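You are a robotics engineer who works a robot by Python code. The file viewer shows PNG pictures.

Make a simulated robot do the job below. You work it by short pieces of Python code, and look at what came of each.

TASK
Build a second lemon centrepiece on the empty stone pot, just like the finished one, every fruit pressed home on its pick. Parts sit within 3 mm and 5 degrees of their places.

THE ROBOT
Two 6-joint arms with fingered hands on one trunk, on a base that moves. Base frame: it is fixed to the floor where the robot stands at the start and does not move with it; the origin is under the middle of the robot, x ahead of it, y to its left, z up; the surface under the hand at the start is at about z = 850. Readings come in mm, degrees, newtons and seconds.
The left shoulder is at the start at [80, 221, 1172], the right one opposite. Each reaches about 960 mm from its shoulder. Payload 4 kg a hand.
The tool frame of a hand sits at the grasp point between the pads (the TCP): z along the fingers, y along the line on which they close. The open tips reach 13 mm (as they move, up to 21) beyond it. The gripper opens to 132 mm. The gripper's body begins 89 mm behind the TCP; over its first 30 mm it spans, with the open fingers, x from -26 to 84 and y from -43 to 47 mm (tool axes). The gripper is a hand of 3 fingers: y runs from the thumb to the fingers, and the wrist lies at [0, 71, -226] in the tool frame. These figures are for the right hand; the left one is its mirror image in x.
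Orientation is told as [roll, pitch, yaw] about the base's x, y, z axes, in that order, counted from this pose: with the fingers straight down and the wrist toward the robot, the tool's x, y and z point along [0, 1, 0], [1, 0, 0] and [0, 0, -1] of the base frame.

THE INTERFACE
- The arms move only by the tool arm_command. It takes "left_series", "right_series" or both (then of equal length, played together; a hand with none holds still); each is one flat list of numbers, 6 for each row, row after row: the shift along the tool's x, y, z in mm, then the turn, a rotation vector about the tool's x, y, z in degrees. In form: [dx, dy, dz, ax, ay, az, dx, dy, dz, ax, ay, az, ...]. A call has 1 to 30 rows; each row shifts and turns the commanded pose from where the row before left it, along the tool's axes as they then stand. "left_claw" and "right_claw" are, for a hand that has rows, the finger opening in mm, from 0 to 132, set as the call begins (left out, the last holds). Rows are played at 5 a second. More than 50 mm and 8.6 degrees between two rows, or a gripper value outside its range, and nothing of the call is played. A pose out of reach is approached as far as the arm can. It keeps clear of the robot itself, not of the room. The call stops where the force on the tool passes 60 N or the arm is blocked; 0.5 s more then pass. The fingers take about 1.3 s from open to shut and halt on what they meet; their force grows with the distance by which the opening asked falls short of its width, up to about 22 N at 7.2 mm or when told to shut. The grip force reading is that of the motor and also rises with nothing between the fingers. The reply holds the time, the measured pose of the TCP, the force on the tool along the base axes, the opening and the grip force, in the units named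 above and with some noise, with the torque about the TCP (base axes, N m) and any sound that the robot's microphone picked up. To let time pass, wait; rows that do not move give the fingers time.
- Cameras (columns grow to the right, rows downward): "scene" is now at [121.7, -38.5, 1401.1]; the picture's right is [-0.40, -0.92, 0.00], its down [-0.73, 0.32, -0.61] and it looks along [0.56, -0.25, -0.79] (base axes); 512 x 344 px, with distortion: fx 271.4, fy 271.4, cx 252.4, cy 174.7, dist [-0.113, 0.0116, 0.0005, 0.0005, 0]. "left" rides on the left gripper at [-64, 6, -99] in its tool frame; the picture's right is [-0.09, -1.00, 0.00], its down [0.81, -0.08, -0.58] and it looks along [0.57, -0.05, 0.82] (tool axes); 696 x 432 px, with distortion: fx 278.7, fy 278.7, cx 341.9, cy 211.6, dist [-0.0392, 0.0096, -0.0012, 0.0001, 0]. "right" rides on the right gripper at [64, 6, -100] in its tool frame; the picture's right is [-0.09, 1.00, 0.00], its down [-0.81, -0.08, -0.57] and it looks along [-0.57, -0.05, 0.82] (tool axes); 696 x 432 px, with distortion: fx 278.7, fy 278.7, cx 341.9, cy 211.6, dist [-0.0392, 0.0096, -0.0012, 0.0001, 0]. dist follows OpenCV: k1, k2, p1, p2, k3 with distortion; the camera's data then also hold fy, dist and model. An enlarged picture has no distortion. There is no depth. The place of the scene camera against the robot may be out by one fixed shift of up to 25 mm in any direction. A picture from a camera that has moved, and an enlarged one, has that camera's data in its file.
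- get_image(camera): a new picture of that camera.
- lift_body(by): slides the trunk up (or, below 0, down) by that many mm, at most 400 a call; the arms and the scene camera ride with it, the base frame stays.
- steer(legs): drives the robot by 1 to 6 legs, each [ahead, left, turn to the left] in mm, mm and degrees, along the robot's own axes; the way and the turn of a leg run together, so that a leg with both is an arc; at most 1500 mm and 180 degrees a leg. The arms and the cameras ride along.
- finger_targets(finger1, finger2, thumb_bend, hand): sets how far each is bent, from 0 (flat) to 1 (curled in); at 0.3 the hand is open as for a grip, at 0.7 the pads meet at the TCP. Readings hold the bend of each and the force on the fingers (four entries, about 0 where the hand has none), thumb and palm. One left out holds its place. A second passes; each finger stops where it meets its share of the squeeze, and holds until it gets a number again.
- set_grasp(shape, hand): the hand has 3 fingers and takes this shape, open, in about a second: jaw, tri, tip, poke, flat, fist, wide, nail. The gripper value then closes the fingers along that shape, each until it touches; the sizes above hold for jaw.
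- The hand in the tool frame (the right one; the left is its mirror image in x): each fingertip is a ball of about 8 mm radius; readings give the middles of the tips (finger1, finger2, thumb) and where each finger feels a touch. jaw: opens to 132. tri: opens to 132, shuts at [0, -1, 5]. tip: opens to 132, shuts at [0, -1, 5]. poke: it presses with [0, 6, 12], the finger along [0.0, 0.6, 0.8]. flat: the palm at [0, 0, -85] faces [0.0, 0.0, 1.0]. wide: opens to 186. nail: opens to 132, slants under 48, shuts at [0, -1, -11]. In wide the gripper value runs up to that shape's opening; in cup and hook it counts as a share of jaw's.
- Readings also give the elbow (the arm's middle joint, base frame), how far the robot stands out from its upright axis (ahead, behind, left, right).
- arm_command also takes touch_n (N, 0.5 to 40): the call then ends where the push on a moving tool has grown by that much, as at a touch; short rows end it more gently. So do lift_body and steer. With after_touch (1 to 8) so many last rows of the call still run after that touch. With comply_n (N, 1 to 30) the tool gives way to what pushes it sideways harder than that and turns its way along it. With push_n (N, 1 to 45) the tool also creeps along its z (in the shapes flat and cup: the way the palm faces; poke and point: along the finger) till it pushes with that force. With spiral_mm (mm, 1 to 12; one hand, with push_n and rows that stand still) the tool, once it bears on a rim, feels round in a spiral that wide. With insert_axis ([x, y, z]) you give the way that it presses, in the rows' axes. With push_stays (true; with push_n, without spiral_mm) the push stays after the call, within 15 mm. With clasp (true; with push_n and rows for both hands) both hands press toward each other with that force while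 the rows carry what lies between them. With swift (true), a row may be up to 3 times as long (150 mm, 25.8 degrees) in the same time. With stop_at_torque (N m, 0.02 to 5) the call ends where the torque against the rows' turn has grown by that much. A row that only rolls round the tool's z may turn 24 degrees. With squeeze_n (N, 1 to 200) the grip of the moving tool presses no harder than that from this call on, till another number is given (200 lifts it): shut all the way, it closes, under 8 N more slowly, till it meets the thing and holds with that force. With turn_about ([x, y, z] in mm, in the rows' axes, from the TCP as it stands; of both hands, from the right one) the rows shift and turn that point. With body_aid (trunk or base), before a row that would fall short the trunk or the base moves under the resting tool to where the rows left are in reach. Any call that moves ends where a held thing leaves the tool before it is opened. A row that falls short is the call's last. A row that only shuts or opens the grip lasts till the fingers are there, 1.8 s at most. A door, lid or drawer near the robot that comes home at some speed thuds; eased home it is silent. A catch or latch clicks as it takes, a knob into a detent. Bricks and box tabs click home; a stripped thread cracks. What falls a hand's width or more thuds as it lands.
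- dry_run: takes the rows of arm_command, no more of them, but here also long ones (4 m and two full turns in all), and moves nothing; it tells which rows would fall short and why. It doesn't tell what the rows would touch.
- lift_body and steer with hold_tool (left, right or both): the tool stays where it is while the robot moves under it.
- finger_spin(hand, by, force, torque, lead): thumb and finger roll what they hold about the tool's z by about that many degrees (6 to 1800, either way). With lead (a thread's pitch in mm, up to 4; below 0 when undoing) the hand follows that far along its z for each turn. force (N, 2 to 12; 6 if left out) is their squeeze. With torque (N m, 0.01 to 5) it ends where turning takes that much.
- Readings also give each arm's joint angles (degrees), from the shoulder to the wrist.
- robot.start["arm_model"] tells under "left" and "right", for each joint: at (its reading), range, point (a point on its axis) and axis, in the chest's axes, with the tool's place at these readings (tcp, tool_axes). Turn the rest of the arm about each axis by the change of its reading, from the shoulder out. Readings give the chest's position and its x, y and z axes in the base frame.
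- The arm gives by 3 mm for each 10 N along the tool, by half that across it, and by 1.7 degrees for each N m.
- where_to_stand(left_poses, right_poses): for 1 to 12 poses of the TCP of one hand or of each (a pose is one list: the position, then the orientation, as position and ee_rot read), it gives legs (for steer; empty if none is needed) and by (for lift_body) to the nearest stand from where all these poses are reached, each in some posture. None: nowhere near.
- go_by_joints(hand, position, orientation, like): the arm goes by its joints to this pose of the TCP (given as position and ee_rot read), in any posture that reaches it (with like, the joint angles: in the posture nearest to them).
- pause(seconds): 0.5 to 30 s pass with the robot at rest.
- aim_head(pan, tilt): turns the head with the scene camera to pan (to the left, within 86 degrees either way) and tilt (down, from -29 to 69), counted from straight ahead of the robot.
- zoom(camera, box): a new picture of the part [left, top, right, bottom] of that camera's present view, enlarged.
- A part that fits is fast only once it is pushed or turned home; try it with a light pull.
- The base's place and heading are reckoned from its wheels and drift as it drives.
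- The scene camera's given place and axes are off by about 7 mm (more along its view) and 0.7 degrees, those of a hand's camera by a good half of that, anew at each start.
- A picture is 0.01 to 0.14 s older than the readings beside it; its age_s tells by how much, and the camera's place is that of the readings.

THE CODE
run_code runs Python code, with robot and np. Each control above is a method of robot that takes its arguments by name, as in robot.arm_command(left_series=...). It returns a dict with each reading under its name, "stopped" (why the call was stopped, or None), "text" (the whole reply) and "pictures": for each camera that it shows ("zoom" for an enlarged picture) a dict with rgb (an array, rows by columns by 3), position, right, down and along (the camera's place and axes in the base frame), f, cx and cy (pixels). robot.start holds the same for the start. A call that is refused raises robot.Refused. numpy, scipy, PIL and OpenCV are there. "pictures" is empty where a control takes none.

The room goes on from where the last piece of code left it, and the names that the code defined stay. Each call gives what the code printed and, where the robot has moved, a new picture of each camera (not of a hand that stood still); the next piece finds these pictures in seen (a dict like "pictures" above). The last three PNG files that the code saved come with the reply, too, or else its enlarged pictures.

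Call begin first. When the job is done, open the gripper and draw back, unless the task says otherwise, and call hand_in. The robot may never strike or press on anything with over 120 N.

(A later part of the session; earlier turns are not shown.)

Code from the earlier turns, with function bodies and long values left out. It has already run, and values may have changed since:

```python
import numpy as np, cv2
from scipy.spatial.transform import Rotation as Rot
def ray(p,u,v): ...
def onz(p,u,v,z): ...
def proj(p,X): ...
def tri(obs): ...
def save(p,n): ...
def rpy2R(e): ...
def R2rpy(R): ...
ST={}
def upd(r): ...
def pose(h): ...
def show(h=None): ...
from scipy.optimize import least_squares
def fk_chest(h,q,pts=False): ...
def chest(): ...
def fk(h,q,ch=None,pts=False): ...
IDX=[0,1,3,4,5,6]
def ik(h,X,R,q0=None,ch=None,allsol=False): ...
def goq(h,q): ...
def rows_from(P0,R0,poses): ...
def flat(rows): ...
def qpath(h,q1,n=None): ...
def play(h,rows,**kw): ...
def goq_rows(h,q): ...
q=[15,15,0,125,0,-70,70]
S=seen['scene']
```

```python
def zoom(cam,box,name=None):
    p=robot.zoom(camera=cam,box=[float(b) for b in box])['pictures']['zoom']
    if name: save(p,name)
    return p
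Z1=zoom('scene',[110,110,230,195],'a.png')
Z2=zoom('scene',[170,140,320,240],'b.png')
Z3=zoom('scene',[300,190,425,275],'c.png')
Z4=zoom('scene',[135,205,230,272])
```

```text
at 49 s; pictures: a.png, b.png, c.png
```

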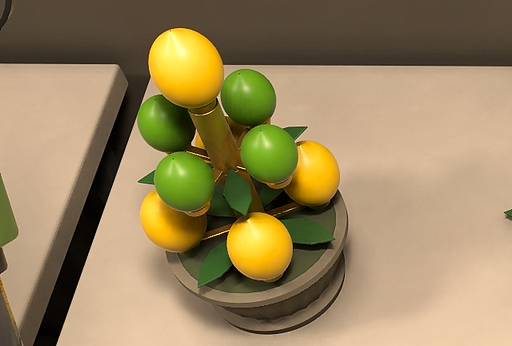

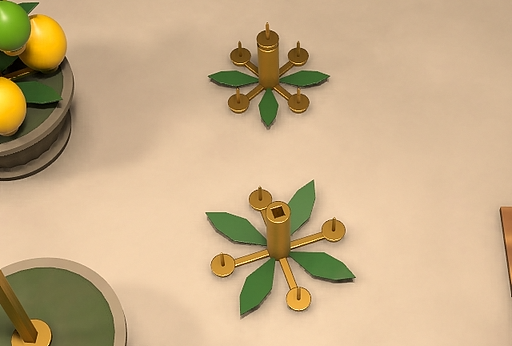

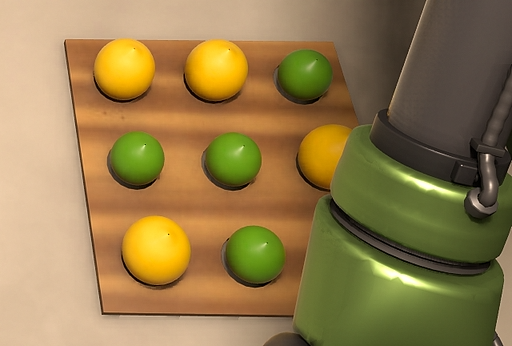

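```python
# work frame W: fixed, robot's present place and heading
W0=np.array([241.6,212.6,0.]); WR=Rot.from_euler('z',-54,degrees=True).as_matrix()
def toW(X): return (np.array(X,float)-W0)@WR
def fromW(X): return np.array(X,float)@WR.T+W0
def picW(p):
    q=dict(p); q['position']=toW(p['position'])
    for k in('right','down','along'): q[k]=np.array(p[k])@WR
    return q
def poseW(h):
    P,R=pose(h); return toW(P),WR.T@R
def chestW():
    c,C=chest(); return toW(c),WR.T@C
z1,z2,z3,z4=[picW(z) for z in (Z1,Z2,Z3,Z4)]
print('cam',z1['position'])
print('low tier',[onz(z2,*uv,858) for uv in[(222,265),(298,299),(334,230),(260,198),(279,250)]])
print('up tier',[onz(z2,*uv,858) for uv in[(238,102),(298,102),(298,56),(240,56)]])
print('fruit',[onz(z3,*uv,895) for uv in[(124,69),(216,69),(304,75),(136,158),(233,159),(328,156),(156,250),(254,254)]])
print('board',[onz(z3,*uv,865) for uv in[(68,40),(333,42),(103,313)]])
S=picW(seen['scene'])
print('edge',onz(S,150,290,850),onz(S,440,287,850),onz(S,388,126,850),onz(S,140,124,850))
print('pot',onz(S,179,240,940),'model',onz(S,170,175,900))
save(Z4,'a.png')
```

```text
cam [ 122.9    3.5 1745.7]
low tier [array([551.7,  66.3, 858. ]), array([512.6, -14.4, 858. ]), array([593.4, -54.8, 858. ]), array([633.9,  26.6, 858. ]), array([569.3,   5.4, 858. ])]
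up tier [array([766.7,  54.5, 858. ]), array([766.5, -17.6, 858. ]), array([837.3, -18.5, 858. ]), array([837.5,  53.8, 858. ])]
fruit [array([ 569.6, -281.7,  895. ]), array([ 569.4, -368. ,  895. ]), array([ 562.9, -448.7,  895. ]), array([ 481. , -277.1,  895. ]), array([ 479.9, -363. ,  895. ]), array([ 482.5, -448.1,  895. ]), array([ 398.8, -279.2,  895. ]), array([ 395.2, -360.9,  895. ])]
board [array([ 617.6, -242. ,  865. ]), array([ 614.7, -503.3,  865. ]), array([ 355.3, -234.4,  865. ])]
edge [297.4 330.7 850. ] [ 289.6 -620.1  850. ] [1026.8 -645.2  850. ] [1040.2  535.7  850. ]
pot [433.9 233.2 940. ] model [710.  318.1 900. ]
at 49 s; pictures: a.png
```

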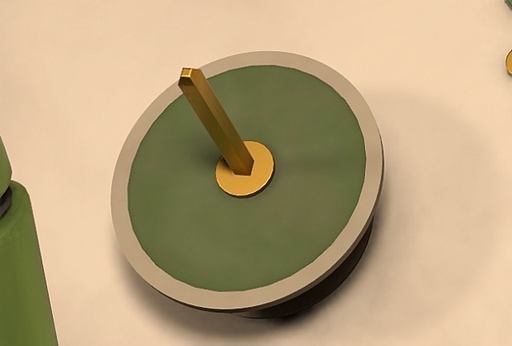

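```python
def Rd(yaw,pitch=0,roll=0): return rpy2R([roll,pitch,yaw])
def ikW(h,X,R,q0=None,z=None):
    c,C=chestW()
    if z: c=c.copy(); c[2]=z
    return ik(h,np.array(X,float),R,q0=q0,ch=(c,C))
def quick(h,X,R,z=None):
    out=[]
    for s in ([0,30,80,-40,-90,-110],[0,30,80,40,-90,110],[0,30,80,0,-70,170],[0,30,80,0,-70,-170],[0,30,80,0,-100,0]):
        q=np.zeros(7);q[IDX]=s
        out+=ikW(h,X,R,q,z)
        if out: break
    return out
for z in(1520,1585):
  for n,X in dict(low=(572,6,900),up=(802,18,900),fr=(400,-280,900),fr2=(570,-448,900),potlow=(434,240,980),pothigh=(434,240,1100),pottop=(434,240,1190)).items():
    ok=[]
    for yaw in range(0,360,15):
        s=quick('right',X,Rd(yaw),z)
        if s: ok.append((yaw,int(s[0][5]),int(s[0][6])))
    print(z,n,ok)
```

```text
1520 low [(60, -102, -29), (75, -102, -44), (90, -98, -58), (105, -93, -71), (120, -86, -84), (135, -77, -97), (150, -69, -111), (165, -61, -126), (180, -54, -145), (195, -50, -165), (210, -49, 171), (225, -53, 149), (240, -59, 131), (255, -67, 114), (270, 75, -79), (285, -84, 87), (300, -91, 74), (315, -97, 61), (330, -101, 47), (345, -103, 33)]
1520 up []
1520 fr [(60, -111, -68), (75, -102, -79), (90, -93, -91), (105, -83, -102), (120, -73, -115), (135, -63, -131), (150, -55, -150), (180, -53, 162), (195, -59, 140), (210, -67, 123), (225, -78, 109), (240, -88, 97), (255, -97, 85), (270, 106, -105), (285, -114, 62)]
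1520 fr2 [(15, -102, -34), (30, -101, -48), (45, -97, -61), (60, -91, -75), (75, -83, -88), (90, -75, -101), (105, -66, -115), (120, -58, -131), (135, -52, -150), (165, -50, 164), (180, -54, 143), (195, -61, 125), (210, -69, 110), (225, 78, -83), (240, 86, -96), (255, 93, -109), (270, 98, -122), (285, -102, 43), (300, -100, 28)]
1520 potlow [(0, -110, 51), (15, -113, 36), (30, -113, 20), (45, -110, 6), (60, -110, -7), (75, -113, -21), (90, -113, -36), (105, -110, -51), (120, -106, -66), (135, -99, -79), (150, -92, -93), (165, -84, -106), (180, -76, -120), (195, -69, -135), (210, -63, -152), (225, -60, -170), (240, -60, 169), (255, -63, 151), (270, -69, 134), (285, -76, 119), (300, -84, 105), (315, -92, 92), (330, -99, 79), (345, -106, 65)]
1520 pothigh [(135, -113, -92), (150, -106, -105), (165, -98, -117), (180, -91, -130), (195, -85, -143), (210, -81, -157), (240, -78, 171), (255, -81, 157), (270, -85, 142), (285, -91, 129), (300, -99, 116), (315, -106, 104), (330, -114, 92)]
1520 pottop [(150, -114, -113), (165, -107, -125), (180, -101, -136), (195, -96, -148), (210, -93, -161), (255, -93, 160), (270, -96, 148), (285, -102, 136), (300, -108, 124), (315, -114, 113)]
1585 low [(120, -73, -73), (135, -67, -87), (150, -59, -102), (165, -50, -118), (180, -43, -138), (195, -38, -162), (210, -37, 169), (225, -41, 143), (240, -48, 122), (255, -56, 105), (270, 65, -89), (285, -72, 76), (300, -75, 61)]
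1585 up []
1585 fr [(30, -114, -37), (45, -109, -50), (60, -102, -61), (75, -94, -72), (90, -85, -84), (105, -75, -95), (120, -64, -108), (135, -54, -125), (150, -45, -145), (165, -41, -171), (180, -42, 159), (195, -49, 135), (210, -59, 116), (225, -69, 102), (240, -79, 90), (255, 89, -101), (270, 98, -112), (285, -105, 56), (300, -111, 44)]
1585 fr2 [(60, -75, -61), (75, -71, -77), (90, -64, -91), (105, -56, -106), (120, -48, -123), (135, -41, -145), (150, -37, -171), (165, -38, 161), (180, -43, 137), (195, -50, 117), (210, 59, -78), (225, 67, -93), (240, 73, -107)]
1585 potlow [(120, -91, -55), (135, -88, -71), (150, -82, -84), (165, -75, -98), (180, -67, -113), (195, -59, -129), (210, -53, -148), (225, -49, -169), (240, -49, 168), (255, -53, 147), (270, -59, 128), (285, -67, 112), (300, -75, 97), (315, -82, 84), (330, -88, 70), (345, -91, 54)]
1585 pothigh [(120, -113, -72), (135, -106, -85), (150, -99, -98), (165, -91, -111), (180, -83, -124), (195, -77, -139), (210, -72, -154), (225, -69, -171), (240, -69, 170), (255, -72, 154), (270, -77, 138), (285, -83, 124), (300, -91, 111), (315, -99, 98), (330, -107, 85), (345, -114, 71)]
1585 pottop [(150, -108, -107), (165, -101, -119), (180, -94, -132), (195, -88, -145), (210, -84, -158), (255, -84, 158), (270, -89, 144), (285, -94, 131), (300, -101, 119), (315, -109, 107)]
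at 49 s; pictures: none, as the robot has not moved
```

```python
def lin_rows(P0,R0,P1,R1,step=40,astep=7):
    rv=Rot.from_matrix(R0.T@R1).as_rotvec()
    n=int(max(1,np.ceil(np.linalg.norm(P1-P0)/step),np.ceil(np.degrees(np.linalg.norm(rv))/astep)))
    ps=[(P0+(P1-P0)*(i+1)/n,R0@Rot.from_rotvec(rv*(i+1)/n).as_matrix()) for i in range(n)]
    return rows_from(P0,R0,ps)
def showW(h):
    P,R=poseW(h)
    print(h,'W',P,R2rpy(R),'F',np.array(ST[h+'_contact_force'])@WR,'open',ST[h+'_opening'],'grip',ST[h+'_grip_force'],'J',np.array(ST[h+'_joint angles'])[IDX].round(0),'chz',ST['chest position'][2],'stop',ST['stopped'])
def mv(h,P,R=None,step=40,astep=7,check=True,fix=0,quiet=False,**kw):
    P0,R0=poseW(h); P=np.array(P,float); R=R0 if R is None else R
    rows=lin_rows(P0,R0,P,R,step,astep)
    if check:
        t=robot.dry_run(**{h+'_series':flat(rows[:30])})['text']
        if 'every row is in reach' not in t: raise RuntimeError(t)
    r=play(h,rows,**kw)
    for i in range(fix):
        if r['stopped']: break
        P0,R0=poseW(h)
        if np.linalg.norm(P0-P)<0.4 and np.degrees(Rot.from_matrix(R0.T@R).magnitude())<0.25: break
        r=play(h,np.r_[lin_rows(P0,R0,P,R),np.zeros((1,6))])
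    if not quiet: showW(h)
    if r['stopped'] and 'touch_n' not in kw: raise RuntimeError(r['stopped'])
    return r
def jplan(h,P,R,seed=None):
    q0=np.array(ST[h+'_joint angles'])
    s=ikW(h,P,R,q0 if seed is None else seed)
    if not s: s=quick(h,P,R)
    if not s: raise RuntimeError('no ik')
    q=s[0]; rows,ps=qpath(h,q)
    pw=np.array([toW(p[0]) for p in ps])
    return q,pw
def jmv(h,P,R,seed=None,zmin=None):
    q,pw=jplan(h,P,R,seed)
    if zmin is not None and pw[:,2].min()<zmin: raise RuntimeError(f'path low {pw}')
    rows,ps=qpath(h,q)
    for i in range(0,len(rows),30):
        t=robot.dry_run(**{h+'_series':flat(rows[i:i+30])})['text']
        if 'every row is in reach' not in t: raise RuntimeError(t)
        r=play(h,rows[i:i+30])
        if r['stopped']: raise RuntimeError(r['stopped'])
    return mv(h,P,R,fix=1)
def pic(cam): 
    return picW(robot.get_image(camera=cam)['pictures'][cam])
q,pw=jplan('right',[560,-40,1080],Rd(270),seed=[0,30,0,80,40,-90,110]); print(q,pw[::3])
```

```text
[ -12.7   21.2    0.    95.6   40.1 -102.8  116.7] [[ 650.9 -434.9 1333.6]
 [ 679.4 -351.2 1256.9]
 [ 679.4 -258.6 1189.1]
 [ 651.9 -167.2 1134.6]
 [ 602.   -85.6 1096.1]]
at 49 s; pictures: none, as the robot has not moved
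```

```python
jmv('right',[560,-40,1080],Rd(270),seed=[0,30,0,80,40,-90,110],zmin=1050)
mv('right',[620,6,1020],Rd(270))
```

```text
right W [ 561.2  -40.8 1080.3] [ -0.1  -0.1 -89.9] F [ 0.   0.7 -0.1] open 131.7 grip 0.0 J [ -12.   21.   96.   40. -103.  117.] chz 1520.8 stop None
right W [ 619.5    2.9 1020.3] [  0.1   0.  -90.2] F [ 0.7 -0.5 -0.1] open 131.7 grip 0.0 J [-16.  29.  73.  38. -90. 110.] chz 1520.8 stop None
at 56 s; pictures: scene, right
```

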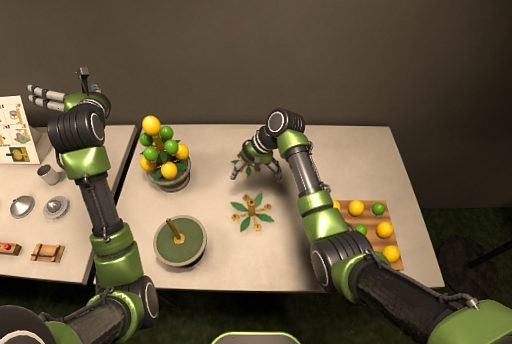

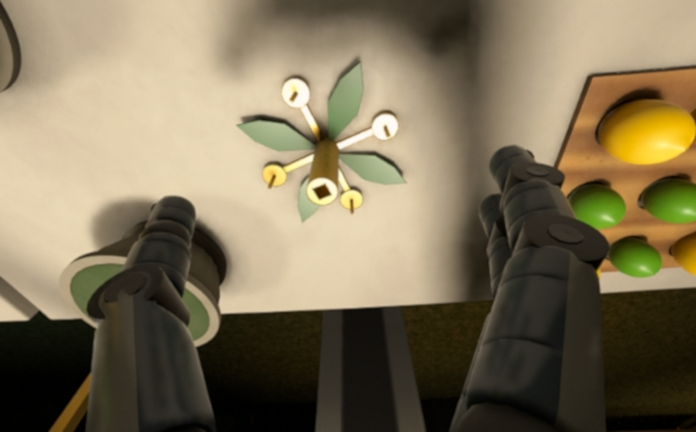

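```python
V={}
def zat(cam,X,half_mm=None,half_px=None,name=None,key=None):
    p=pic(cam); u,v=proj(p,X)[0]; H,Wd=p['rgb'].shape[:2]
    if half_px is None: half_px=half_mm*p['f']/np.linalg.norm(np.array(X)-p['position'])
    hw=half_px*Wd/H
    box=[max(0,u-hw),max(0,v-half_px),min(Wd,u+hw),min(H,v+half_px)]
    z=picW(zoom(cam,box))
    if cam!='scene': z['tool']=poseW(cam)
    z['cam']=cam
    if name: save(z,name)
    if key: V[key]=z
    return z
def still(h,n=2): return play(h,np.zeros((n,6)))
LT=np.array([572,6,880.])
still('right'); zat('right',LT,95,name='a.png',key='r1')
mv('right',[600,40,1010],Rd(325)); still('right'); zat('right',LT,95,name='b.png',key='r2')
mv('right',[570,-10,1000],Rd(245,roll=0,pitch=15)); still('right'); zat('right',LT,95,name='c.png',key='r3')
```

```text
right W [ 601.3   42.3 1009.8] [  0.2  -0.1 -35.1] F [ 0.1 -0.6 -0.1] open 131.7 grip 0.0 J [ -21.   41.   51.   35. -113.   64.] chz 1521.1 stop None
right W [568.6 -13.2 999.7] [   0.    15.  -114.8] F [-0.2  0.9 -0.7] open 131.7 grip 0.1 J [-12.  10.  93.  44. -70. 124.] chz 1520.9 stop None
at 63 s; pictures: scene, right, a.png, b.png, c.png
```

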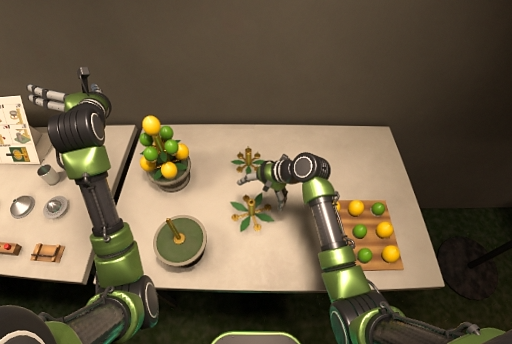

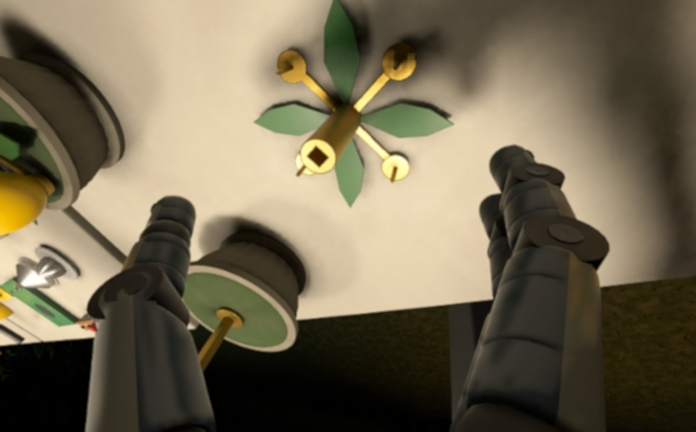

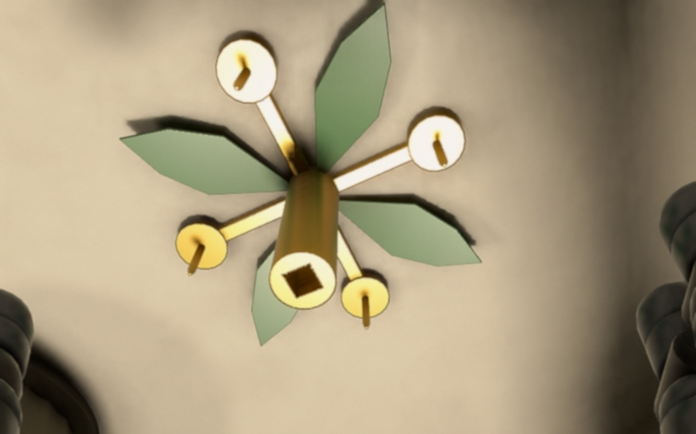

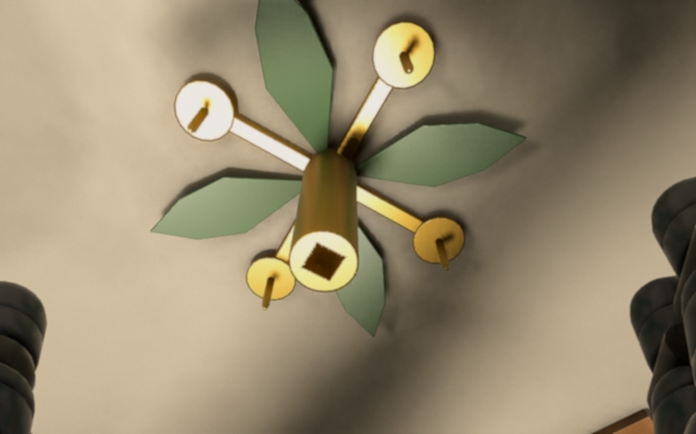

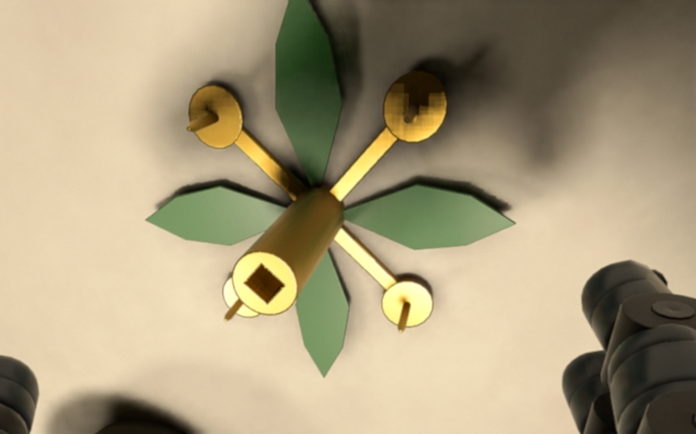

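```python
SP=[0,30,0,80,40,-90,110]; SN=[0,30,0,80,-40,-90,-110]
mv('right',[570,-80,1130],Rd(260))
q,pw=jplan('right',[570,-80,1130],Rd(170),seed=SN); print(q,pw[::4])
jmv('right',[570,-80,1130],Rd(170),seed=SN,zmin=1080)
mv('right',[572,-45,1010],Rd(180)); still('right'); zat('right',LT,95,name='a.png',key='r4')
mv('right',[530,-10,1010],Rd(110)); still('right'); zat('right',LT,95,name='b.png',key='r5')
mv('right',[540,-50,960],Rd(140,pitch=0)@Rot.from_euler('y',25,degrees=True).as_matrix()); still('right'); zat('right',LT,95,name='c.png',key='r6')
```

```text
right W [ 574.4  -79.8 1129.3] [   0.    -0.1 -100.4] F [-0.  -0.2  0.2] open 131.7 grip 0.1 J [  -8.   23.  102.   39. -106.  126.] chz 1520.9 stop None
[ -19.4   18.4    0.   109.2  -18.2  -91.3 -157.2] [[ 582.9  -81.5 1132.6]
 [ 631.6  -87.1 1141.8]
 [ 670.2  -77.7 1163.7]
 [ 692.   -54.6 1188.6]
 [ 694.3  -23.5 1206.8]
 [ 679.1    6.5 1211. ]
 [ 652.1   25.4 1199.5]
 [ 621.    25.3 1176.4]
 [ 593.4    2.6 1150.4]
 [ 575.4  -39.9 1132.5]]
right W [ 569.2  -79.2 1130.8] [  0.1  -0.1 169.8] F [-0.3 -0.5  0.4] open 131.7 grip 0.0 J [ -20.   18.  110.  -19.  -92. -157.] chz 1520.9 stop None
right W [ 573.7  -45.4 1007.3] [ -0.3   0.1 180. ] F [ 0.1 -0.9 -0.1] open 131.7 grip 0.0 J [ -22.   12.   96.  -15.  -70. -158.] chz 1520.9 stop None
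right W [ 530.3   -8.1 1011.9] [ -0.4  -0.1 110.1] F [0.7 0.4 0.6] open 131.7 grip 0.0 J [ -33.   20.   86.  -42. -110.  -91.] chz 1521.0 stop None
right W [539.4 -50.4 959.2] [ 25.2  -0.3 139.7] F [ 0.3 -0.4 -0.1] open 131.7 grip 0.0 J [ -31.   27.   62.  -46.  -96. -120.] chz 1521.0 stop None
at 82 s; pictures: scene, right, a.png, b.png, c.png
```

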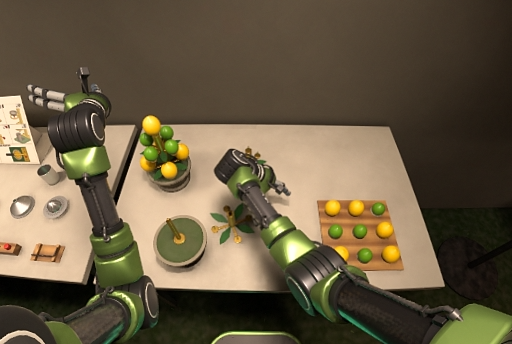

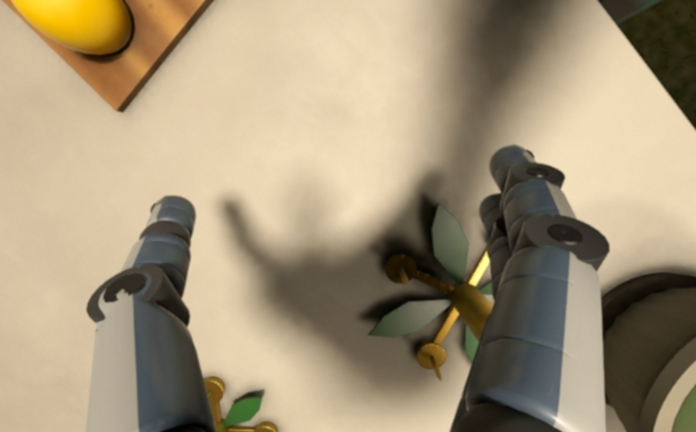

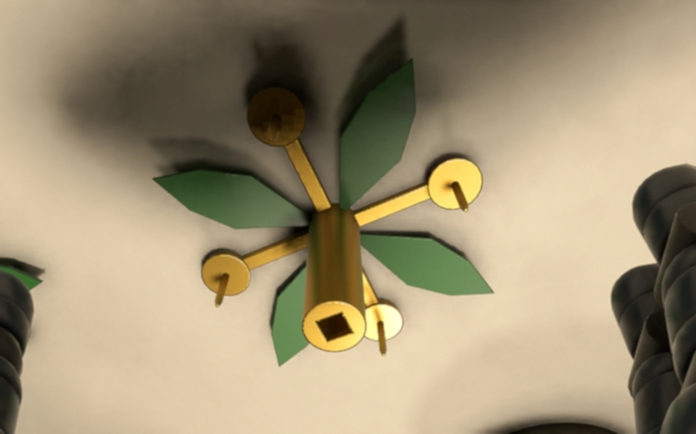

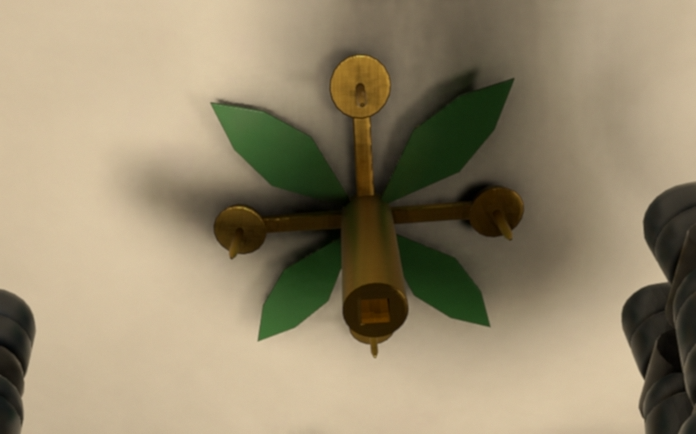

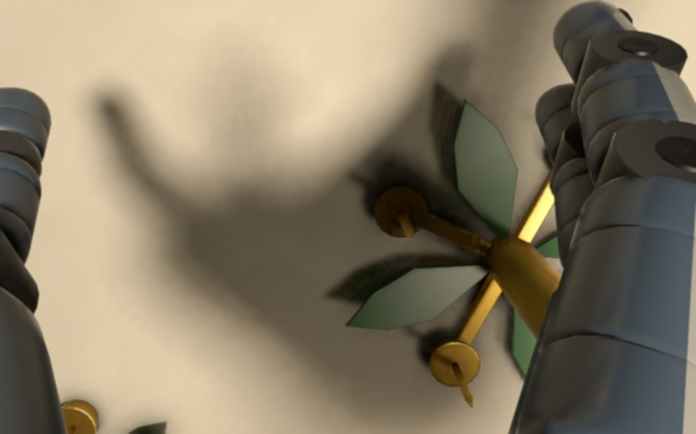

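```python
print('sleeve top',tri([(V['r1'],302,280),(V['r2'],324,261),(V['r3'],265,283),(V['r4'],334,326),(V['r5'],374,310)]))
print('r1-3',tri([(V['r1'],302,280),(V['r2'],324,261),(V['r3'],265,283)]))
for k,uv in dict(r1=(317,192),r4=(335,228),r5=(367,213),r6=(508,256)).items(): print(k,onz(V[k],*uv,858),V[k]['position'],V[k]['tool'][0],R2rpy(V[k]['tool'][1]))
S=picW(seen['scene']); print(onz(S,231,224,858),S['position'])
zat('scene',[540,60,880],130,name='a.png')
print(ST['text'])
```

```text
sleeve top (array([577.4,  20.2, 940.1]), [2.02, 3.46, 1.6, 2.04, 3.67])
r1-3 (array([576.7,  21.8, 940.5]), [1.61, 2.45, 0.87])
r1 [576.8  20.  858. ] [ 684.2   -3.4 1119. ] [ 618.9    4.3 1020.9] [  0.1   0.  -90.2]
r4 [578.7  21.9 858. ] [ 568.4 -109.5 1105.1] [ 574.1  -45.4 1007. ] [  -0.2    0.1 -179.8]
r5 [576.4  17.3 858. ] [ 467.3  -26.8 1112.3] [ 530.5   -8.2 1011.9] [ -0.3  -0.1 110.1]
r6 [535.8  85.3 858. ] [ 525.2  -58.9 1079. ] [539.6 -50.6 959.2] [ 25.1  -0.2 139.7]
[526.8  79.5 858. ] [ 123.2    5.3 1745.6]
clock: 82.1
left_position: [992.5, -33.9, 1353.8]
left_ee_rot: [-85.9, -28.0, 86.3]
left_contact_force: [-0.3, -1.0, -0.5]
left_mean force: [-0.12, 0.12, 0.31]
left_ft_torque: [-0.01, 0.0, -0.03]
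left_opening: 131.9
left_grip_force: 0.0
left_shape: jaw
left_bend: [0.3, 0.3, 0.3]
left_finger forces: [0.0, 0.0, 0.0, 0.0, 0.1, 0.0]
left_fingertips: [[-12.6, 74.0, 4.7], [12.5, 74.4, 5.4], [-0.4, -74.8, 4.4]]
left_joint angles: [15.1, 14.9, 0.0, 124.4, -0.1, -69.7, 70.2]
left_elbow: [574.4, 199.1, 1164.8]
right_position: [517.9, -253.7, 959.2]
right_ee_rot: [25.1, -0.2, 85.7]
right_contact_force: [0.8, 0.3, 0.9]
right_mean force: [-0.36, 0.24, -0.22]
right_ft_torque: [-0.03, -0.01, 0.0]
right_opening: 131.7
right_grip_force: 0.1
right_shape: jaw
right_bend: [0.3, 0.3, 0.3]
right_finger forces: [0.0, 0.1, 0.1, 0.0, 0.1, 0.0]
right_fingertips: [[11.7, 73.6, 5.3], [-12.3, 73.9, 4.3], [0.0, -74.8, 4.5]]
right_joint angles: [-31.4, 27.4, 0.0, 62.4, -45.6, -95.9, -120.1]
right_elbow: [301.0, -57.3, 1210.5]
right joints allow a turn about the tool's z of: [60.0, -50.0]
trunk travel left (down, up): [-773.0, 67.0]
robot x, y, heading: [241.6, 212.6, -54.0]
stands out: [710.0, 290.0, 522.0, 318.0]
chest position: [245.6, 214.4, 1521.0]
chest axes: [[0.5849, -0.8111, -0.0027], [0.8111, 0.5849, -0.001], [0.0024, -0.0016, 1.0]]
head pan, tilt: [0.1, 55.1]
stops so far: 3
at 82 s; pictures: a.png
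```

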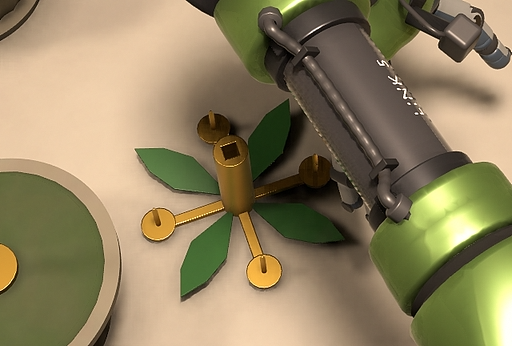

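```python
OBS={'r1':dict(d=[(246,71),(436,142),(365,297),(201,246)],l=[(384,3),(482,263),(261,346),(120,138)],t=[(237,89),(443,166),(366,329),(190,275)],s=[(302,280)],c=[(282,274),(312,263),(323,286),(293,298)]),
'r2':dict(d=[(204,110),(404,55),(439,240),(271,278)],l=[(527,138),(374,336),(150,231)],t=[(191,131),(409,72),(447,270),(265,309)],s=[(324,261)],c=[(317,242),(345,257),(330,280),(302,265)]),
'r3':dict(d=[(215,116),(415,106),(407,303)],l=[(516,223),(324,377),(145,220)],t=[(187,129),(402,332),(225,320)],s=[(265,283)],c=[(265,263),(285,284),(266,303),(244,282)]),
'r4':dict(d=[(276,116),(455,184),(226,274)],l=[(412,59),(494,293),(279,366),(153,179)],t=[(465,210),(383,355),(217,306)],s=[(334,326)],c=[(316,321),(343,311),(353,332),(325,342)]),
'r5':dict(d=[(360,86),(497,212),(240,229)],l=[(514,78),(490,326),(258,340),(211,103)],t=[(511,240),(375,358),(232,259)],s=[(375,310)],c=[(359,298),(387,297),(391,321),(361,324)])}
CAL={'right':np.zeros(6),'left':np.zeros(6),'scene':np.zeros(6)}
def corr(p,c=None):
    c=CAL[p['cam']] if c is None else c
    M=np.array([p['right'],p['down'],p['along']]).T
    M2=M@Rot.from_rotvec(np.radians(c[3:])).as_matrix()
    q=dict(p); q['position']=p['position']+M@c[:3]; q['right'],q['down'],q['along']=M2.T
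    return q
def ring(cx,cy,z,r,a): return np.array([[cx+r*np.cos(np.radians(a+90*k)),cy+r*np.sin(np.radians(a+90*k)),z] for k in range(4)])
def tiermodel(x):
    cx,cy,a,rd,zd,rl,zl,zt,zs,rc,ac=x
    return dict(d=ring(cx,cy,zd,rd,a),l=ring(cx,cy,zl,rl,a+45),t=ring(cx,cy,zt,rd,a),s=np.array([[cx,cy,zs]]),c=ring(cx,cy,zs,rc,a+45+ac))
def res_tier(M,p,ob):
    out=[]
    for k,uvs in ob.items():
        pr=proj(p,M[k])
        for uv in uvs:
            d=pr-np.array(uv); out+=list(d[np.argmin((d**2).sum(1))])
    return out
def f(x):
    M=tiermodel(x[6:17]); out=[]
    for i,(k,ob) in enumerate(OBS.items()):
        e=x[17+6*i:23+6*i]
        out+=res_tier(M,corr(corr(V[k],x[:6]),e),ob)
        out+=list(e[:3]/.4)+list(e[3:]/.08)
    return np.r_[out,x[:3]/4,x[3:6]/.5]
x0=np.r_[np.zeros(6),577,20,20,62,858,85,865,880,940,8,0,np.zeros(30)]
o=least_squares(f,x0)
np.set_printoptions(precision=2,suppress=True)
sd=np.sqrt(np.diag(np.linalg.inv(o.jac.T@o.jac)))
print(o.x[:17],sd[:17],np.sqrt((o.fun**2).mean())); print(o.x[17:].reshape(-1,6))
CAL['right']=o.x[:6]; LTM=o.x[6:17]
```

```text
[  3.34  -1.06   1.13  -0.26  -0.13  -0.2  576.35  19.33  19.36  59.59
 866.62  84.59 874.59 893.99 939.69   7.63  -1.68] [0.86 1.35 2.54 0.15 0.25 0.34 0.3  0.32 0.42 0.72 2.81 1.02 2.75 2.6
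 2.33 0.13 0.65] 0.7022953310650591
[[-0.04  0.73 -0.22 -0.06 -0.02 -0.02]
 [ 0.11 -0.34  0.13  0.04  0.04 -0.02]
 [-0.04 -0.21  0.13  0.02 -0.01  0.03]
 [-0.05 -0.06 -0.41  0.01  0.01  0.  ]
 [ 0.06 -0.13  0.39 -0.02 -0.02 -0.  ]]
at 82 s; pictures: none, as the robot has not moved
```

```python
def Rt(yaw,ty=0,tx=0): return Rd(yaw)@Rot.from_euler('yx',[ty,tx],degrees=True).as_matrix()
CAMT={'right':(np.array([64,6,-100.]),np.array([-.57,-.05,.82])),'left':(np.array([-64,6,-99.]),np.array([.57,-.05,.82]))}
def lookpose(h,X,R,d):
    c,a=CAMT[h]; return np.array(X,float)-R@(c+a/np.linalg.norm(a)*d)
LT=np.array([536,85,890.])
for yaw,ty,d in[(150,35,260),(200,35,260),(160,-30,270),(200,-30,270),(130,-25,270)]:
    R=Rt(yaw,ty);P=lookpose('right',LT,R,d); print(yaw,ty,P,ikW('right',P,R,SN))
mv('right',[540,-50,1030],Rt(140,25))
R=Rt(150,35);mv('right',lookpose('right',LT,R,260),R); still('right'); zat('right',LT,95,name='a.png',key='r7')
```

```text
150 35 [ 527.91   85.   1031.05] [array([ -44.84,   48.48,    0.  ,   33.53,  -48.19,  -99.41, -119.09])]
200 35 [ 530.8    78.81 1031.05] [array([ -49.04,   22.58,    0.  ,   78.15,  -45.48,  -76.8 , -163.18])]
160 -30 [481.55 -42.66 950.2 ] [array([ -17.33,  -10.37,    0.  ,  106.66,   -6.29,  -48.22, -129.6 ])]
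200 -30 [576.35 -47.79 950.2 ] []
130 -25 [429.44   5.38 962.05] [array([-42.74,  -9.62,   0.  , 109.5 , -41.71, -80.12, -78.22])]
right W [ 540.11  -49.41 1033.5 ] [ 24.8   0.1 140.2] F [ 0.08 -0.06 -0.2 ] open 131.7 grip 0.0 J [ -32.   27.   75.  -47. -104. -129.] chz 1521.0 stop None
right W [ 526.2   83.2 1029.9] [ 35.4   0.1 149.7] F [-0.15 -0.38 -0.1 ] open 131.7 grip 0.0 J [ -45.   47.   36.  -49. -101. -120.] chz 1519.5 stop None
at 86 s; pictures: scene, right, a.png
```

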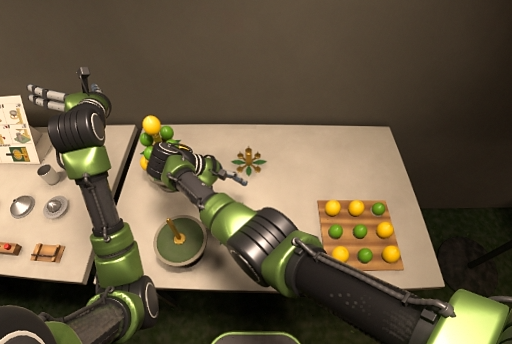

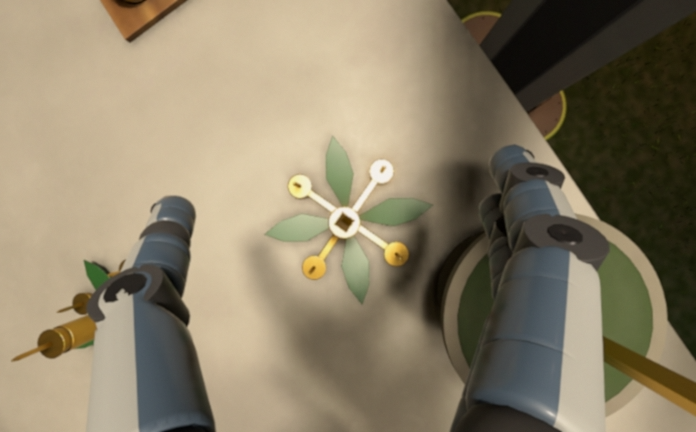

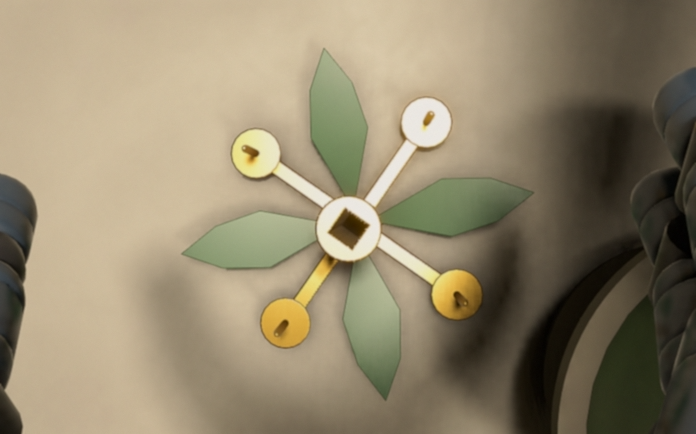

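```python
OB={'model':[(720,325,100,850,1020),(720,325,82,850,1100),(720,325,32,850,1190)],
    'pot':[(438,245,88,850,950)],'post':[(438,245,10,850,1085)],
    'low':[(536,87,86,850,897),(536,87,14,850,942)],'up':[(805,30,75,850,897),(805,30,14,850,975)],
    'fruit':[(x,y,30,850,935) for x in(402,486,573) for y in(-268,-352,-436)]}
def spheres(h,q,opening=None):
    X,R,P=fk(h,q,ch=chestW(),pts=True); s=1 if h=='right' else -1
    op=ST[h+'_opening'] if opening is None else opening
    S=[]
    def seg(a,b,r,n,tag):
        for t in np.linspace(0,1,n): S.append((*(a+(b-a)*t),r,tag))
    T=lambda v:X+R@(np.array(v,float)*[s,1,1])
    wr=T([0,71,-226]); el=P[3]
    seg(P[1],el,75,5,0); seg(el,wr,62,7,1); S.append((*wr,72,2)); seg(wr,T([0,5,-140]),48,3,3)
    S.append((*T([0,0,-110]),45,4)); S.append((*T([66,6,-105]),24,5))
    y=op/2+8
    for x in(12,-12): 
        seg(T([x,y,5]),T([x,max(y,50),-45]),11,4,6); seg(T([x,max(y,50),-45]),T([x,35,-90]),14,3,6)
    seg(T([0,-y,5]),T([0,-max(y,50),-45]),11,4,7); seg(T([0,-max(y,50),-45]),T([0,-35,-90]),14,3,7)
    return np.array(S)
TAG=['upper','fore','wrist','flange','palm','cam','finger','thumb']
def clear(h,q,skip=(),opening=None):
    S=spheres(h,q,opening); best=(1e9,)
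    for n,L in OB.items():
        if n in skip: continue
        for x,y,r,z0,z1 in L:
            dr=np.hypot(S[:,0]-x,S[:,1]-y)-r; dz=S[:,2]-z1
            d=np.where((dr>0)&(dz>0),np.hypot(dr,dz),np.maximum(dr,dz))-S[:,3]
            i=d.argmin()
            if d[i]<best[0]: best=(round(float(d[i]),1),n,TAG[int(S[i,4])])
    d=np.where(S[:,0]>220,S[:,2]-856-S[:,3],1e9); i=d.argmin()
    if 'table' not in skip and d[i]<best[0]: best=(round(float(d[i]),1),'table',TAG[int(S[i,4])])
    o='left' if h=='right' else 'right'
    S2=spheres(o,ST[o+'_joint angles'])
    D=np.linalg.norm(S[:,None,:3]-S2[None,:,:3],axis=2)-S[:,None,3]-S2[None,:,3]
    if D.min()<best[0]: best=(round(float(D.min()),1),'otherarm',TAG[int(S[D.min(1).argmin(),4])])
    return best
def lin_clear(h,P,R,skip=(),opening=None):
    P0,R0=poseW(h); q=np.array(ST[h+'_joint angles']); rv=Rot.from_matrix(R0.T@R).as_rotvec()
    n=int(max(1,np.linalg.norm(P-P0)//25+1,np.degrees(np.linalg.norm(rv))//8+1)); best=(1e9,)
    for i in range(n):
        t=(i+1)/n; s=ikW(h,P0+(P-P0)*t,R0@Rot.from_rotvec(rv*t).as_matrix(),q)
        if not s: return (-999,'noik',t)
        q=s[0]; c=clear(h,q,skip,opening)
        if c[0]<best[0]: best=c
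    return best
def q_clear(h,q1,skip=()):
    q0=np.array(ST[h+'_joint angles']); return min((clear(h,q0+(np.array(q1)-q0)*t,skip) for t in np.linspace(0.04,1,25)),key=lambda c:c[0])
def smv(h,P,R=None,skip=(),margin=15,**kw):
    R=poseW(h)[1] if R is None else R; P=np.array(P,float)
    c=lin_clear(h,P,R,skip,kw.get(h+'_claw'))
    if c[0]<margin: raise RuntimeError(f'clearance {c}')
    return mv(h,P,R,**kw)
def sjmv(h,P,R,seed=None,skip=(),margin=25):
    q,pw=jplan(h,np.array(P,float),R,seed); c=q_clear(h,q,skip)
    if c[0]<margin: raise RuntimeError(f'clearance {c} {q}')
    return jmv(h,np.array(P,float),R,seed)
print(clear('right',ST['right_joint angles']),clear('left',ST['left_joint angles']))
smv('right',[520,-30,1040],Rt(160,0))
R=Rt(160,-30);smv('right',lookpose('right',LT,R,270),R); still('right'); zat('right',LT,95,name='a.png',key='r8')
R=Rt(125,-30);smv('right',lookpose('right',LT,R,270),R); still('right'); zat('right',LT,95,name='b.png',key='r9')
```

```text
(64.6, 'otherarm', 'fore') (64.6, 'otherarm', 'fore')
right W [ 522.3   -30.03 1039.6 ] [  0.2   0.  160.1] F [ 0.32 -0.24  0.6 ] open 131.7 grip 0.1 J [ -29.   10.  104.  -29.  -86. -136.] chz 1520.3 stop None
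right W [481.54 -41.21 948.8 ] [-30.3   0.2 160. ] F [-0.22  0.04  0.  ] open 131.7 grip 0.0 J [ -18.  -11.  107.   -7.  -48. -129.] chz 1520.4 stop None
right W [417.43  11.42 950.8 ] [-29.9  -0.2 125.2] F [ 1.08 -0.04 -0.4 ] open 131.7 grip 0.0 J [-47. -12. 108. -46. -80. -66.] chz 1520.4 stop None
at 94 s; pictures: scene, right, a.png, b.png
```

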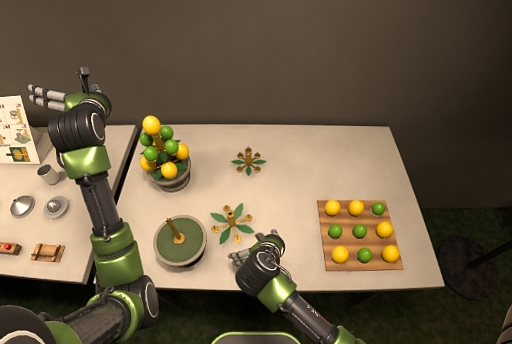

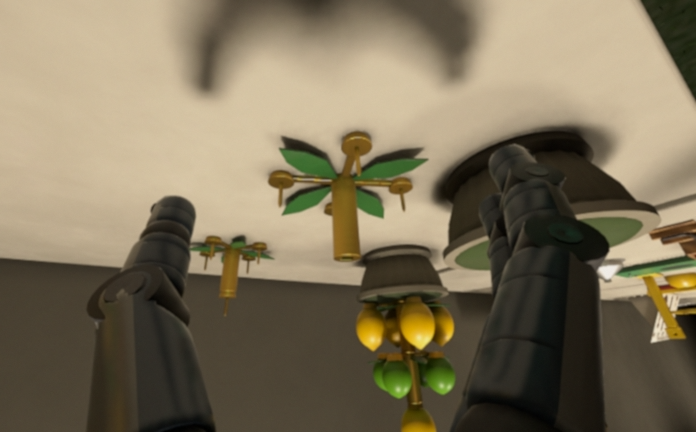

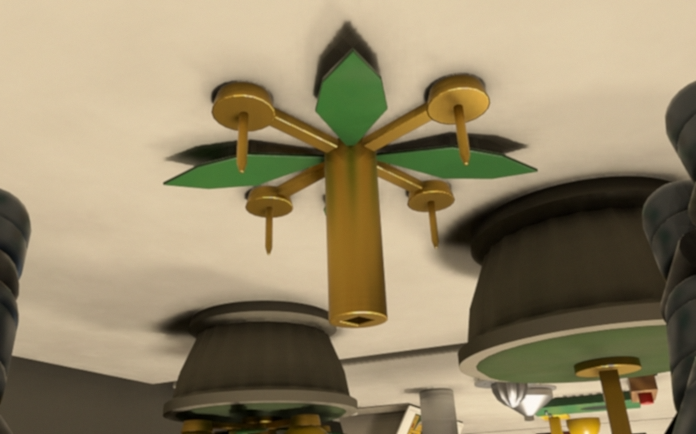

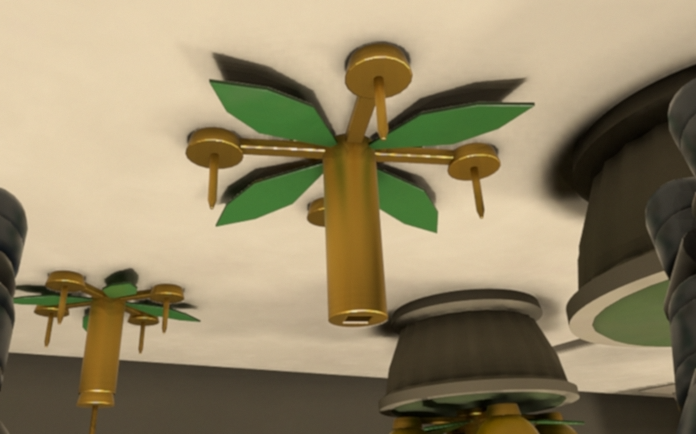

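```python
OBS2={'r7':dict(d=[(255,153),(427,122),(457,294),(285,323)],l=[(324,47),(535,192),(386,401),(181,254)],s=[(349,229)],c=[(343,207),(370,224),(354,250),(327,233)]),
'r8':dict(d=[(243,111),(459,102),(269,205),(431,199)],l=[(352,49),(538,170),(163,183)],t=[(242,172),(467,165),(269,254),(436,247)],s=[(358,319)]),
'r9':dict(d=[(378,76),(214,152),(475,163)],l=[(209,80),(535,103),(216,226),(437,233)],t=[(384,140),(212,209),(482,218)],s=[(358,317)]),
'r6':dict(d=[(455,365)],l=[(466,100),(346,325)],t=[(471,407)])}
def f(x):
    M=tiermodel(x[6:17]); M2=tiermodel(np.r_[x[17:20],x[9:17]]); out=[]
    for i,(k,ob) in enumerate(list(OBS.items())+list(OBS2.items())):
        e=x[20+6*i:26+6*i]
        out+=res_tier(M if k in OBS else M2,corr(corr(V[k],x[:6]),e),ob)
        out+=list(e[:3]/.4)+list(e[3:]/.08)
    return np.r_[out,x[:3]/4,x[3:6]/.5]
x0=np.r_[CAL['right'],LTM,536,87,19,np.zeros(54)]
o=least_squares(f,x0)
sd=np.sqrt(np.diag(np.linalg.inv(o.jac.T@o.jac)))
print(o.x[:20],sd[:20],np.sqrt((o.fun**2).mean())); print(o.x[20:].reshape(-1,6))
CAL['right']=o.x[:6]; LTM=np.r_[o.x[17:20],o.x[9:17]]
def rot180(z,n): save(np.ascontiguousarray(z['rgb'][::-1,::-1]),n)
z=picW(zoom('right',[330,240,500,432])); z['cam']='right'; V['m1']=z; save(z,'a.png')
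```

```text
[  3.78  -3.66   1.4   -0.08  -0.2   -0.08 576.65  19.93  19.2   61.19
 858.09  86.93 866.2  886.34 933.53   7.87  -0.74 531.65  88.15  20.37] [0.45 0.56 1.09 0.08 0.11 0.13 0.26 0.26 0.17 0.28 0.61 0.39 0.59 0.58
 0.62 0.09 0.58 0.41 0.46 0.17] 0.7174883371024671
[[-0.31  0.64 -0.54 -0.04 -0.06 -0.02]
 [-0.01 -0.59 -0.1   0.07  0.02 -0.02]
 [ 0.62  0.09  0.27 -0.03  0.09  0.05]
 [-0.3  -0.11 -0.55  0.02 -0.03  0.  ]
 [ 0.04 -0.08  0.24 -0.03 -0.03 -0.  ]
 [-0.   -0.21  0.43  0.05  0.03  0.02]
 [-0.1   0.25  0.12 -0.07 -0.01 -0.01]
 [-0.02  0.04 -0.01 -0.01 -0.01  0.01]
 [ 0.12 -0.07  0.15  0.03  0.   -0.04]]
at 94 s; pictures: a.png
```

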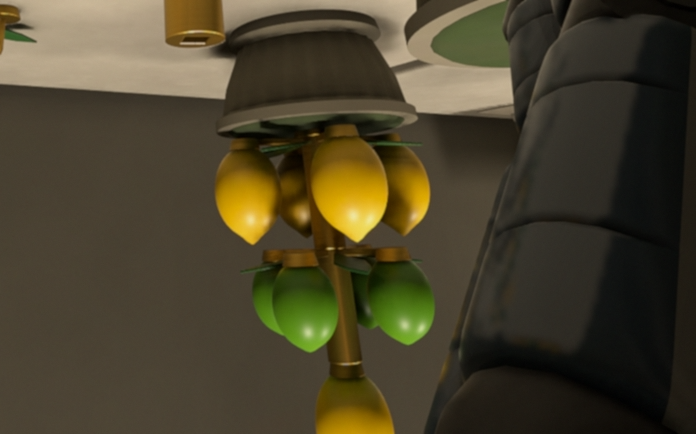

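```python
smv('right',[430,-20,1060],Rt(150,-30))
PT=np.array([438,245,1005.])
R=Rt(180,-30);P=lookpose('right',PT,R,260);print(P)
smv('right',P,R); still('right'); zat('right',PT,95,name='a.png',key='p1')
R=Rt(205,-15);P=lookpose('right',PT,R,260);print(P)
smv('right',P,R); still('right'); zat('right',PT,85,name='b.png',key='p2')
```

```text
right W [ 431.58  -19.13 1058.2 ] [-30.    0.2 149.8] F [0.35 0.49 0.1 ] open 131.7 grip 0.0 J [ -30.  -14.  129.  -23.  -71. -110.] chz 1520.4 stop None
[ 431.    115.46 1060.95]
right W [ 430.46  114.93 1060.5 ] [ -29.8   -0.1 -179.9] F [-0.72  0.03 -0.1 ] open 131.7 grip 0.0 J [ -38.   -1.  117.   -6.  -67. -131.] chz 1520.4 stop None
[ 478.42  141.76 1092.57]
right W [ 476.71  141.15 1092.4 ] [ -15.2   -0.1 -155.1] F [-0.05 -0.58  0.8 ] open 131.7 grip 0.1 J [ -38.   15.  105.    3.  -78. -161.] chz 1520.5 stop None
at 100 s; pictures: scene, right, a.png, b.png
```

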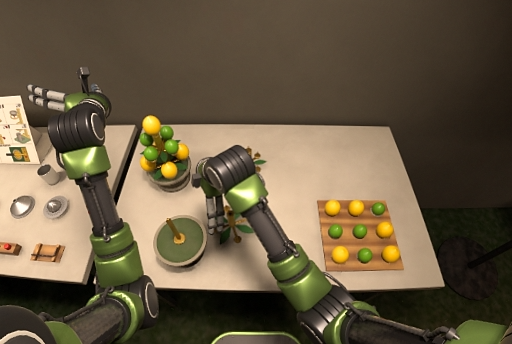

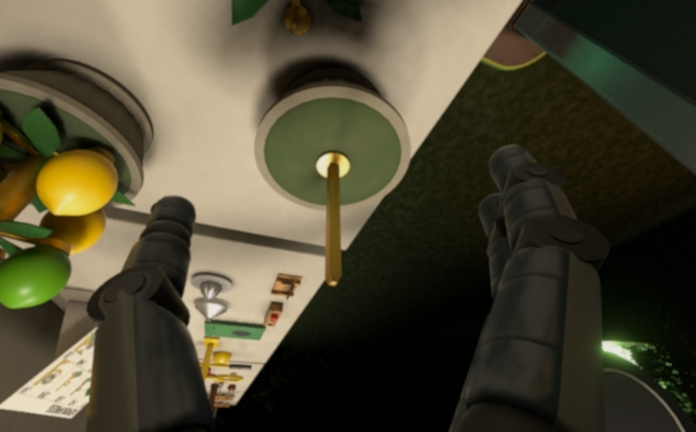

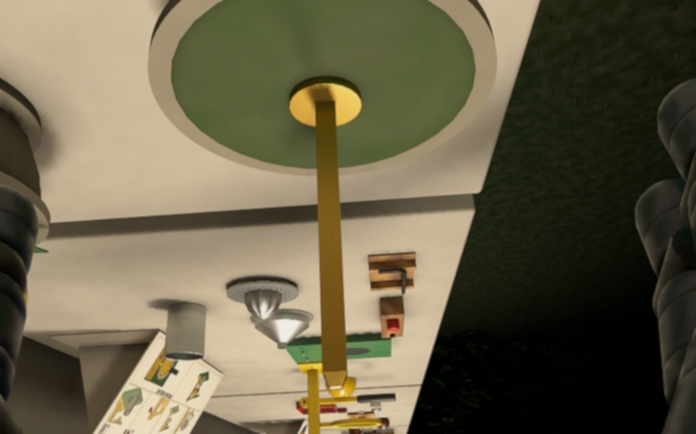

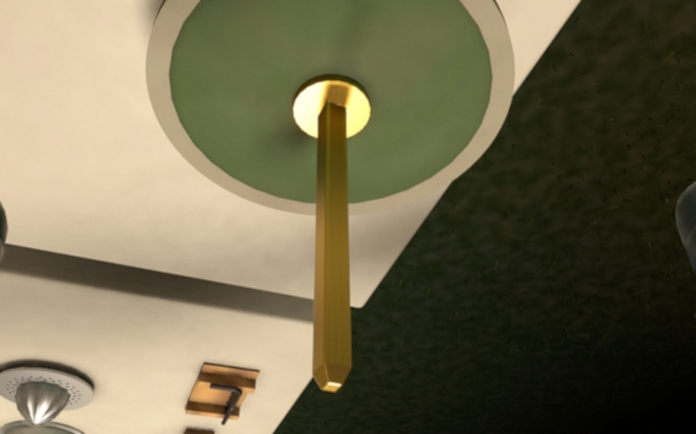

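```python
def C(k): return corr(V[k])
top,e=tri([(C('p1'),335,388),(C('p2'),332,386)]); base,e2=tri([(C('p1'),326,104),(C('p2'),332,110)])
print(top,e,base,e2)
zat('right',top-[0,0,5],half_px=36,name='a.png',key='p3')
R=Rt(190,15);P=lookpose('right',top,R,190);print(P,ikW('right',P,R,SN))
smv('right',[450,160,1160],Rt(195,0))
smv('right',P,R); still('right'); zat('right',top,half_px=36,name='b.png',key='p4'); zat('right',base,half_px=36,name='c.png',key='p5')
```

```text
[ 443.09  240.46 1076.37] [0.01, 0.01] [442.71 241.62 941.92] [0.14, 0.14]
[ 444.56  211.93 1141.76] [array([ -58.85,   33.03,    0.  ,   85.97,  -38.07,  -96.76, -149.15])]
right W [ 450.63  159.36 1158.3 ] [  -0.1    0.  -165.1] F [-0.23  0.54  0.1 ] open 131.7 grip 0.0 J [ -50.   23.  108.  -22.  -96. -154.] chz 1520.5 stop None
Traceback (most recent call last):
  File "code31", line 8, in <module>
    smv('right',P,R); still('right'); zat('right',top,half_px=36,name='b.png',key='p4'); zat('right',base,half_px=36,name='c.png',key='p5')
    ~~~^^^^^^^^^^^^^
  File "code28", line 52, in smv
    if c[0]<margin: raise RuntimeError(f'clearance {c}')
                    ^^^^^^^^^^^^^^^^^^^^^^^^^^^^^^^^^^^^
RuntimeError: clearance (-76.2, 'otherarm', 'wrist')
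at 102 s; pictures: scene, right, a.png
```

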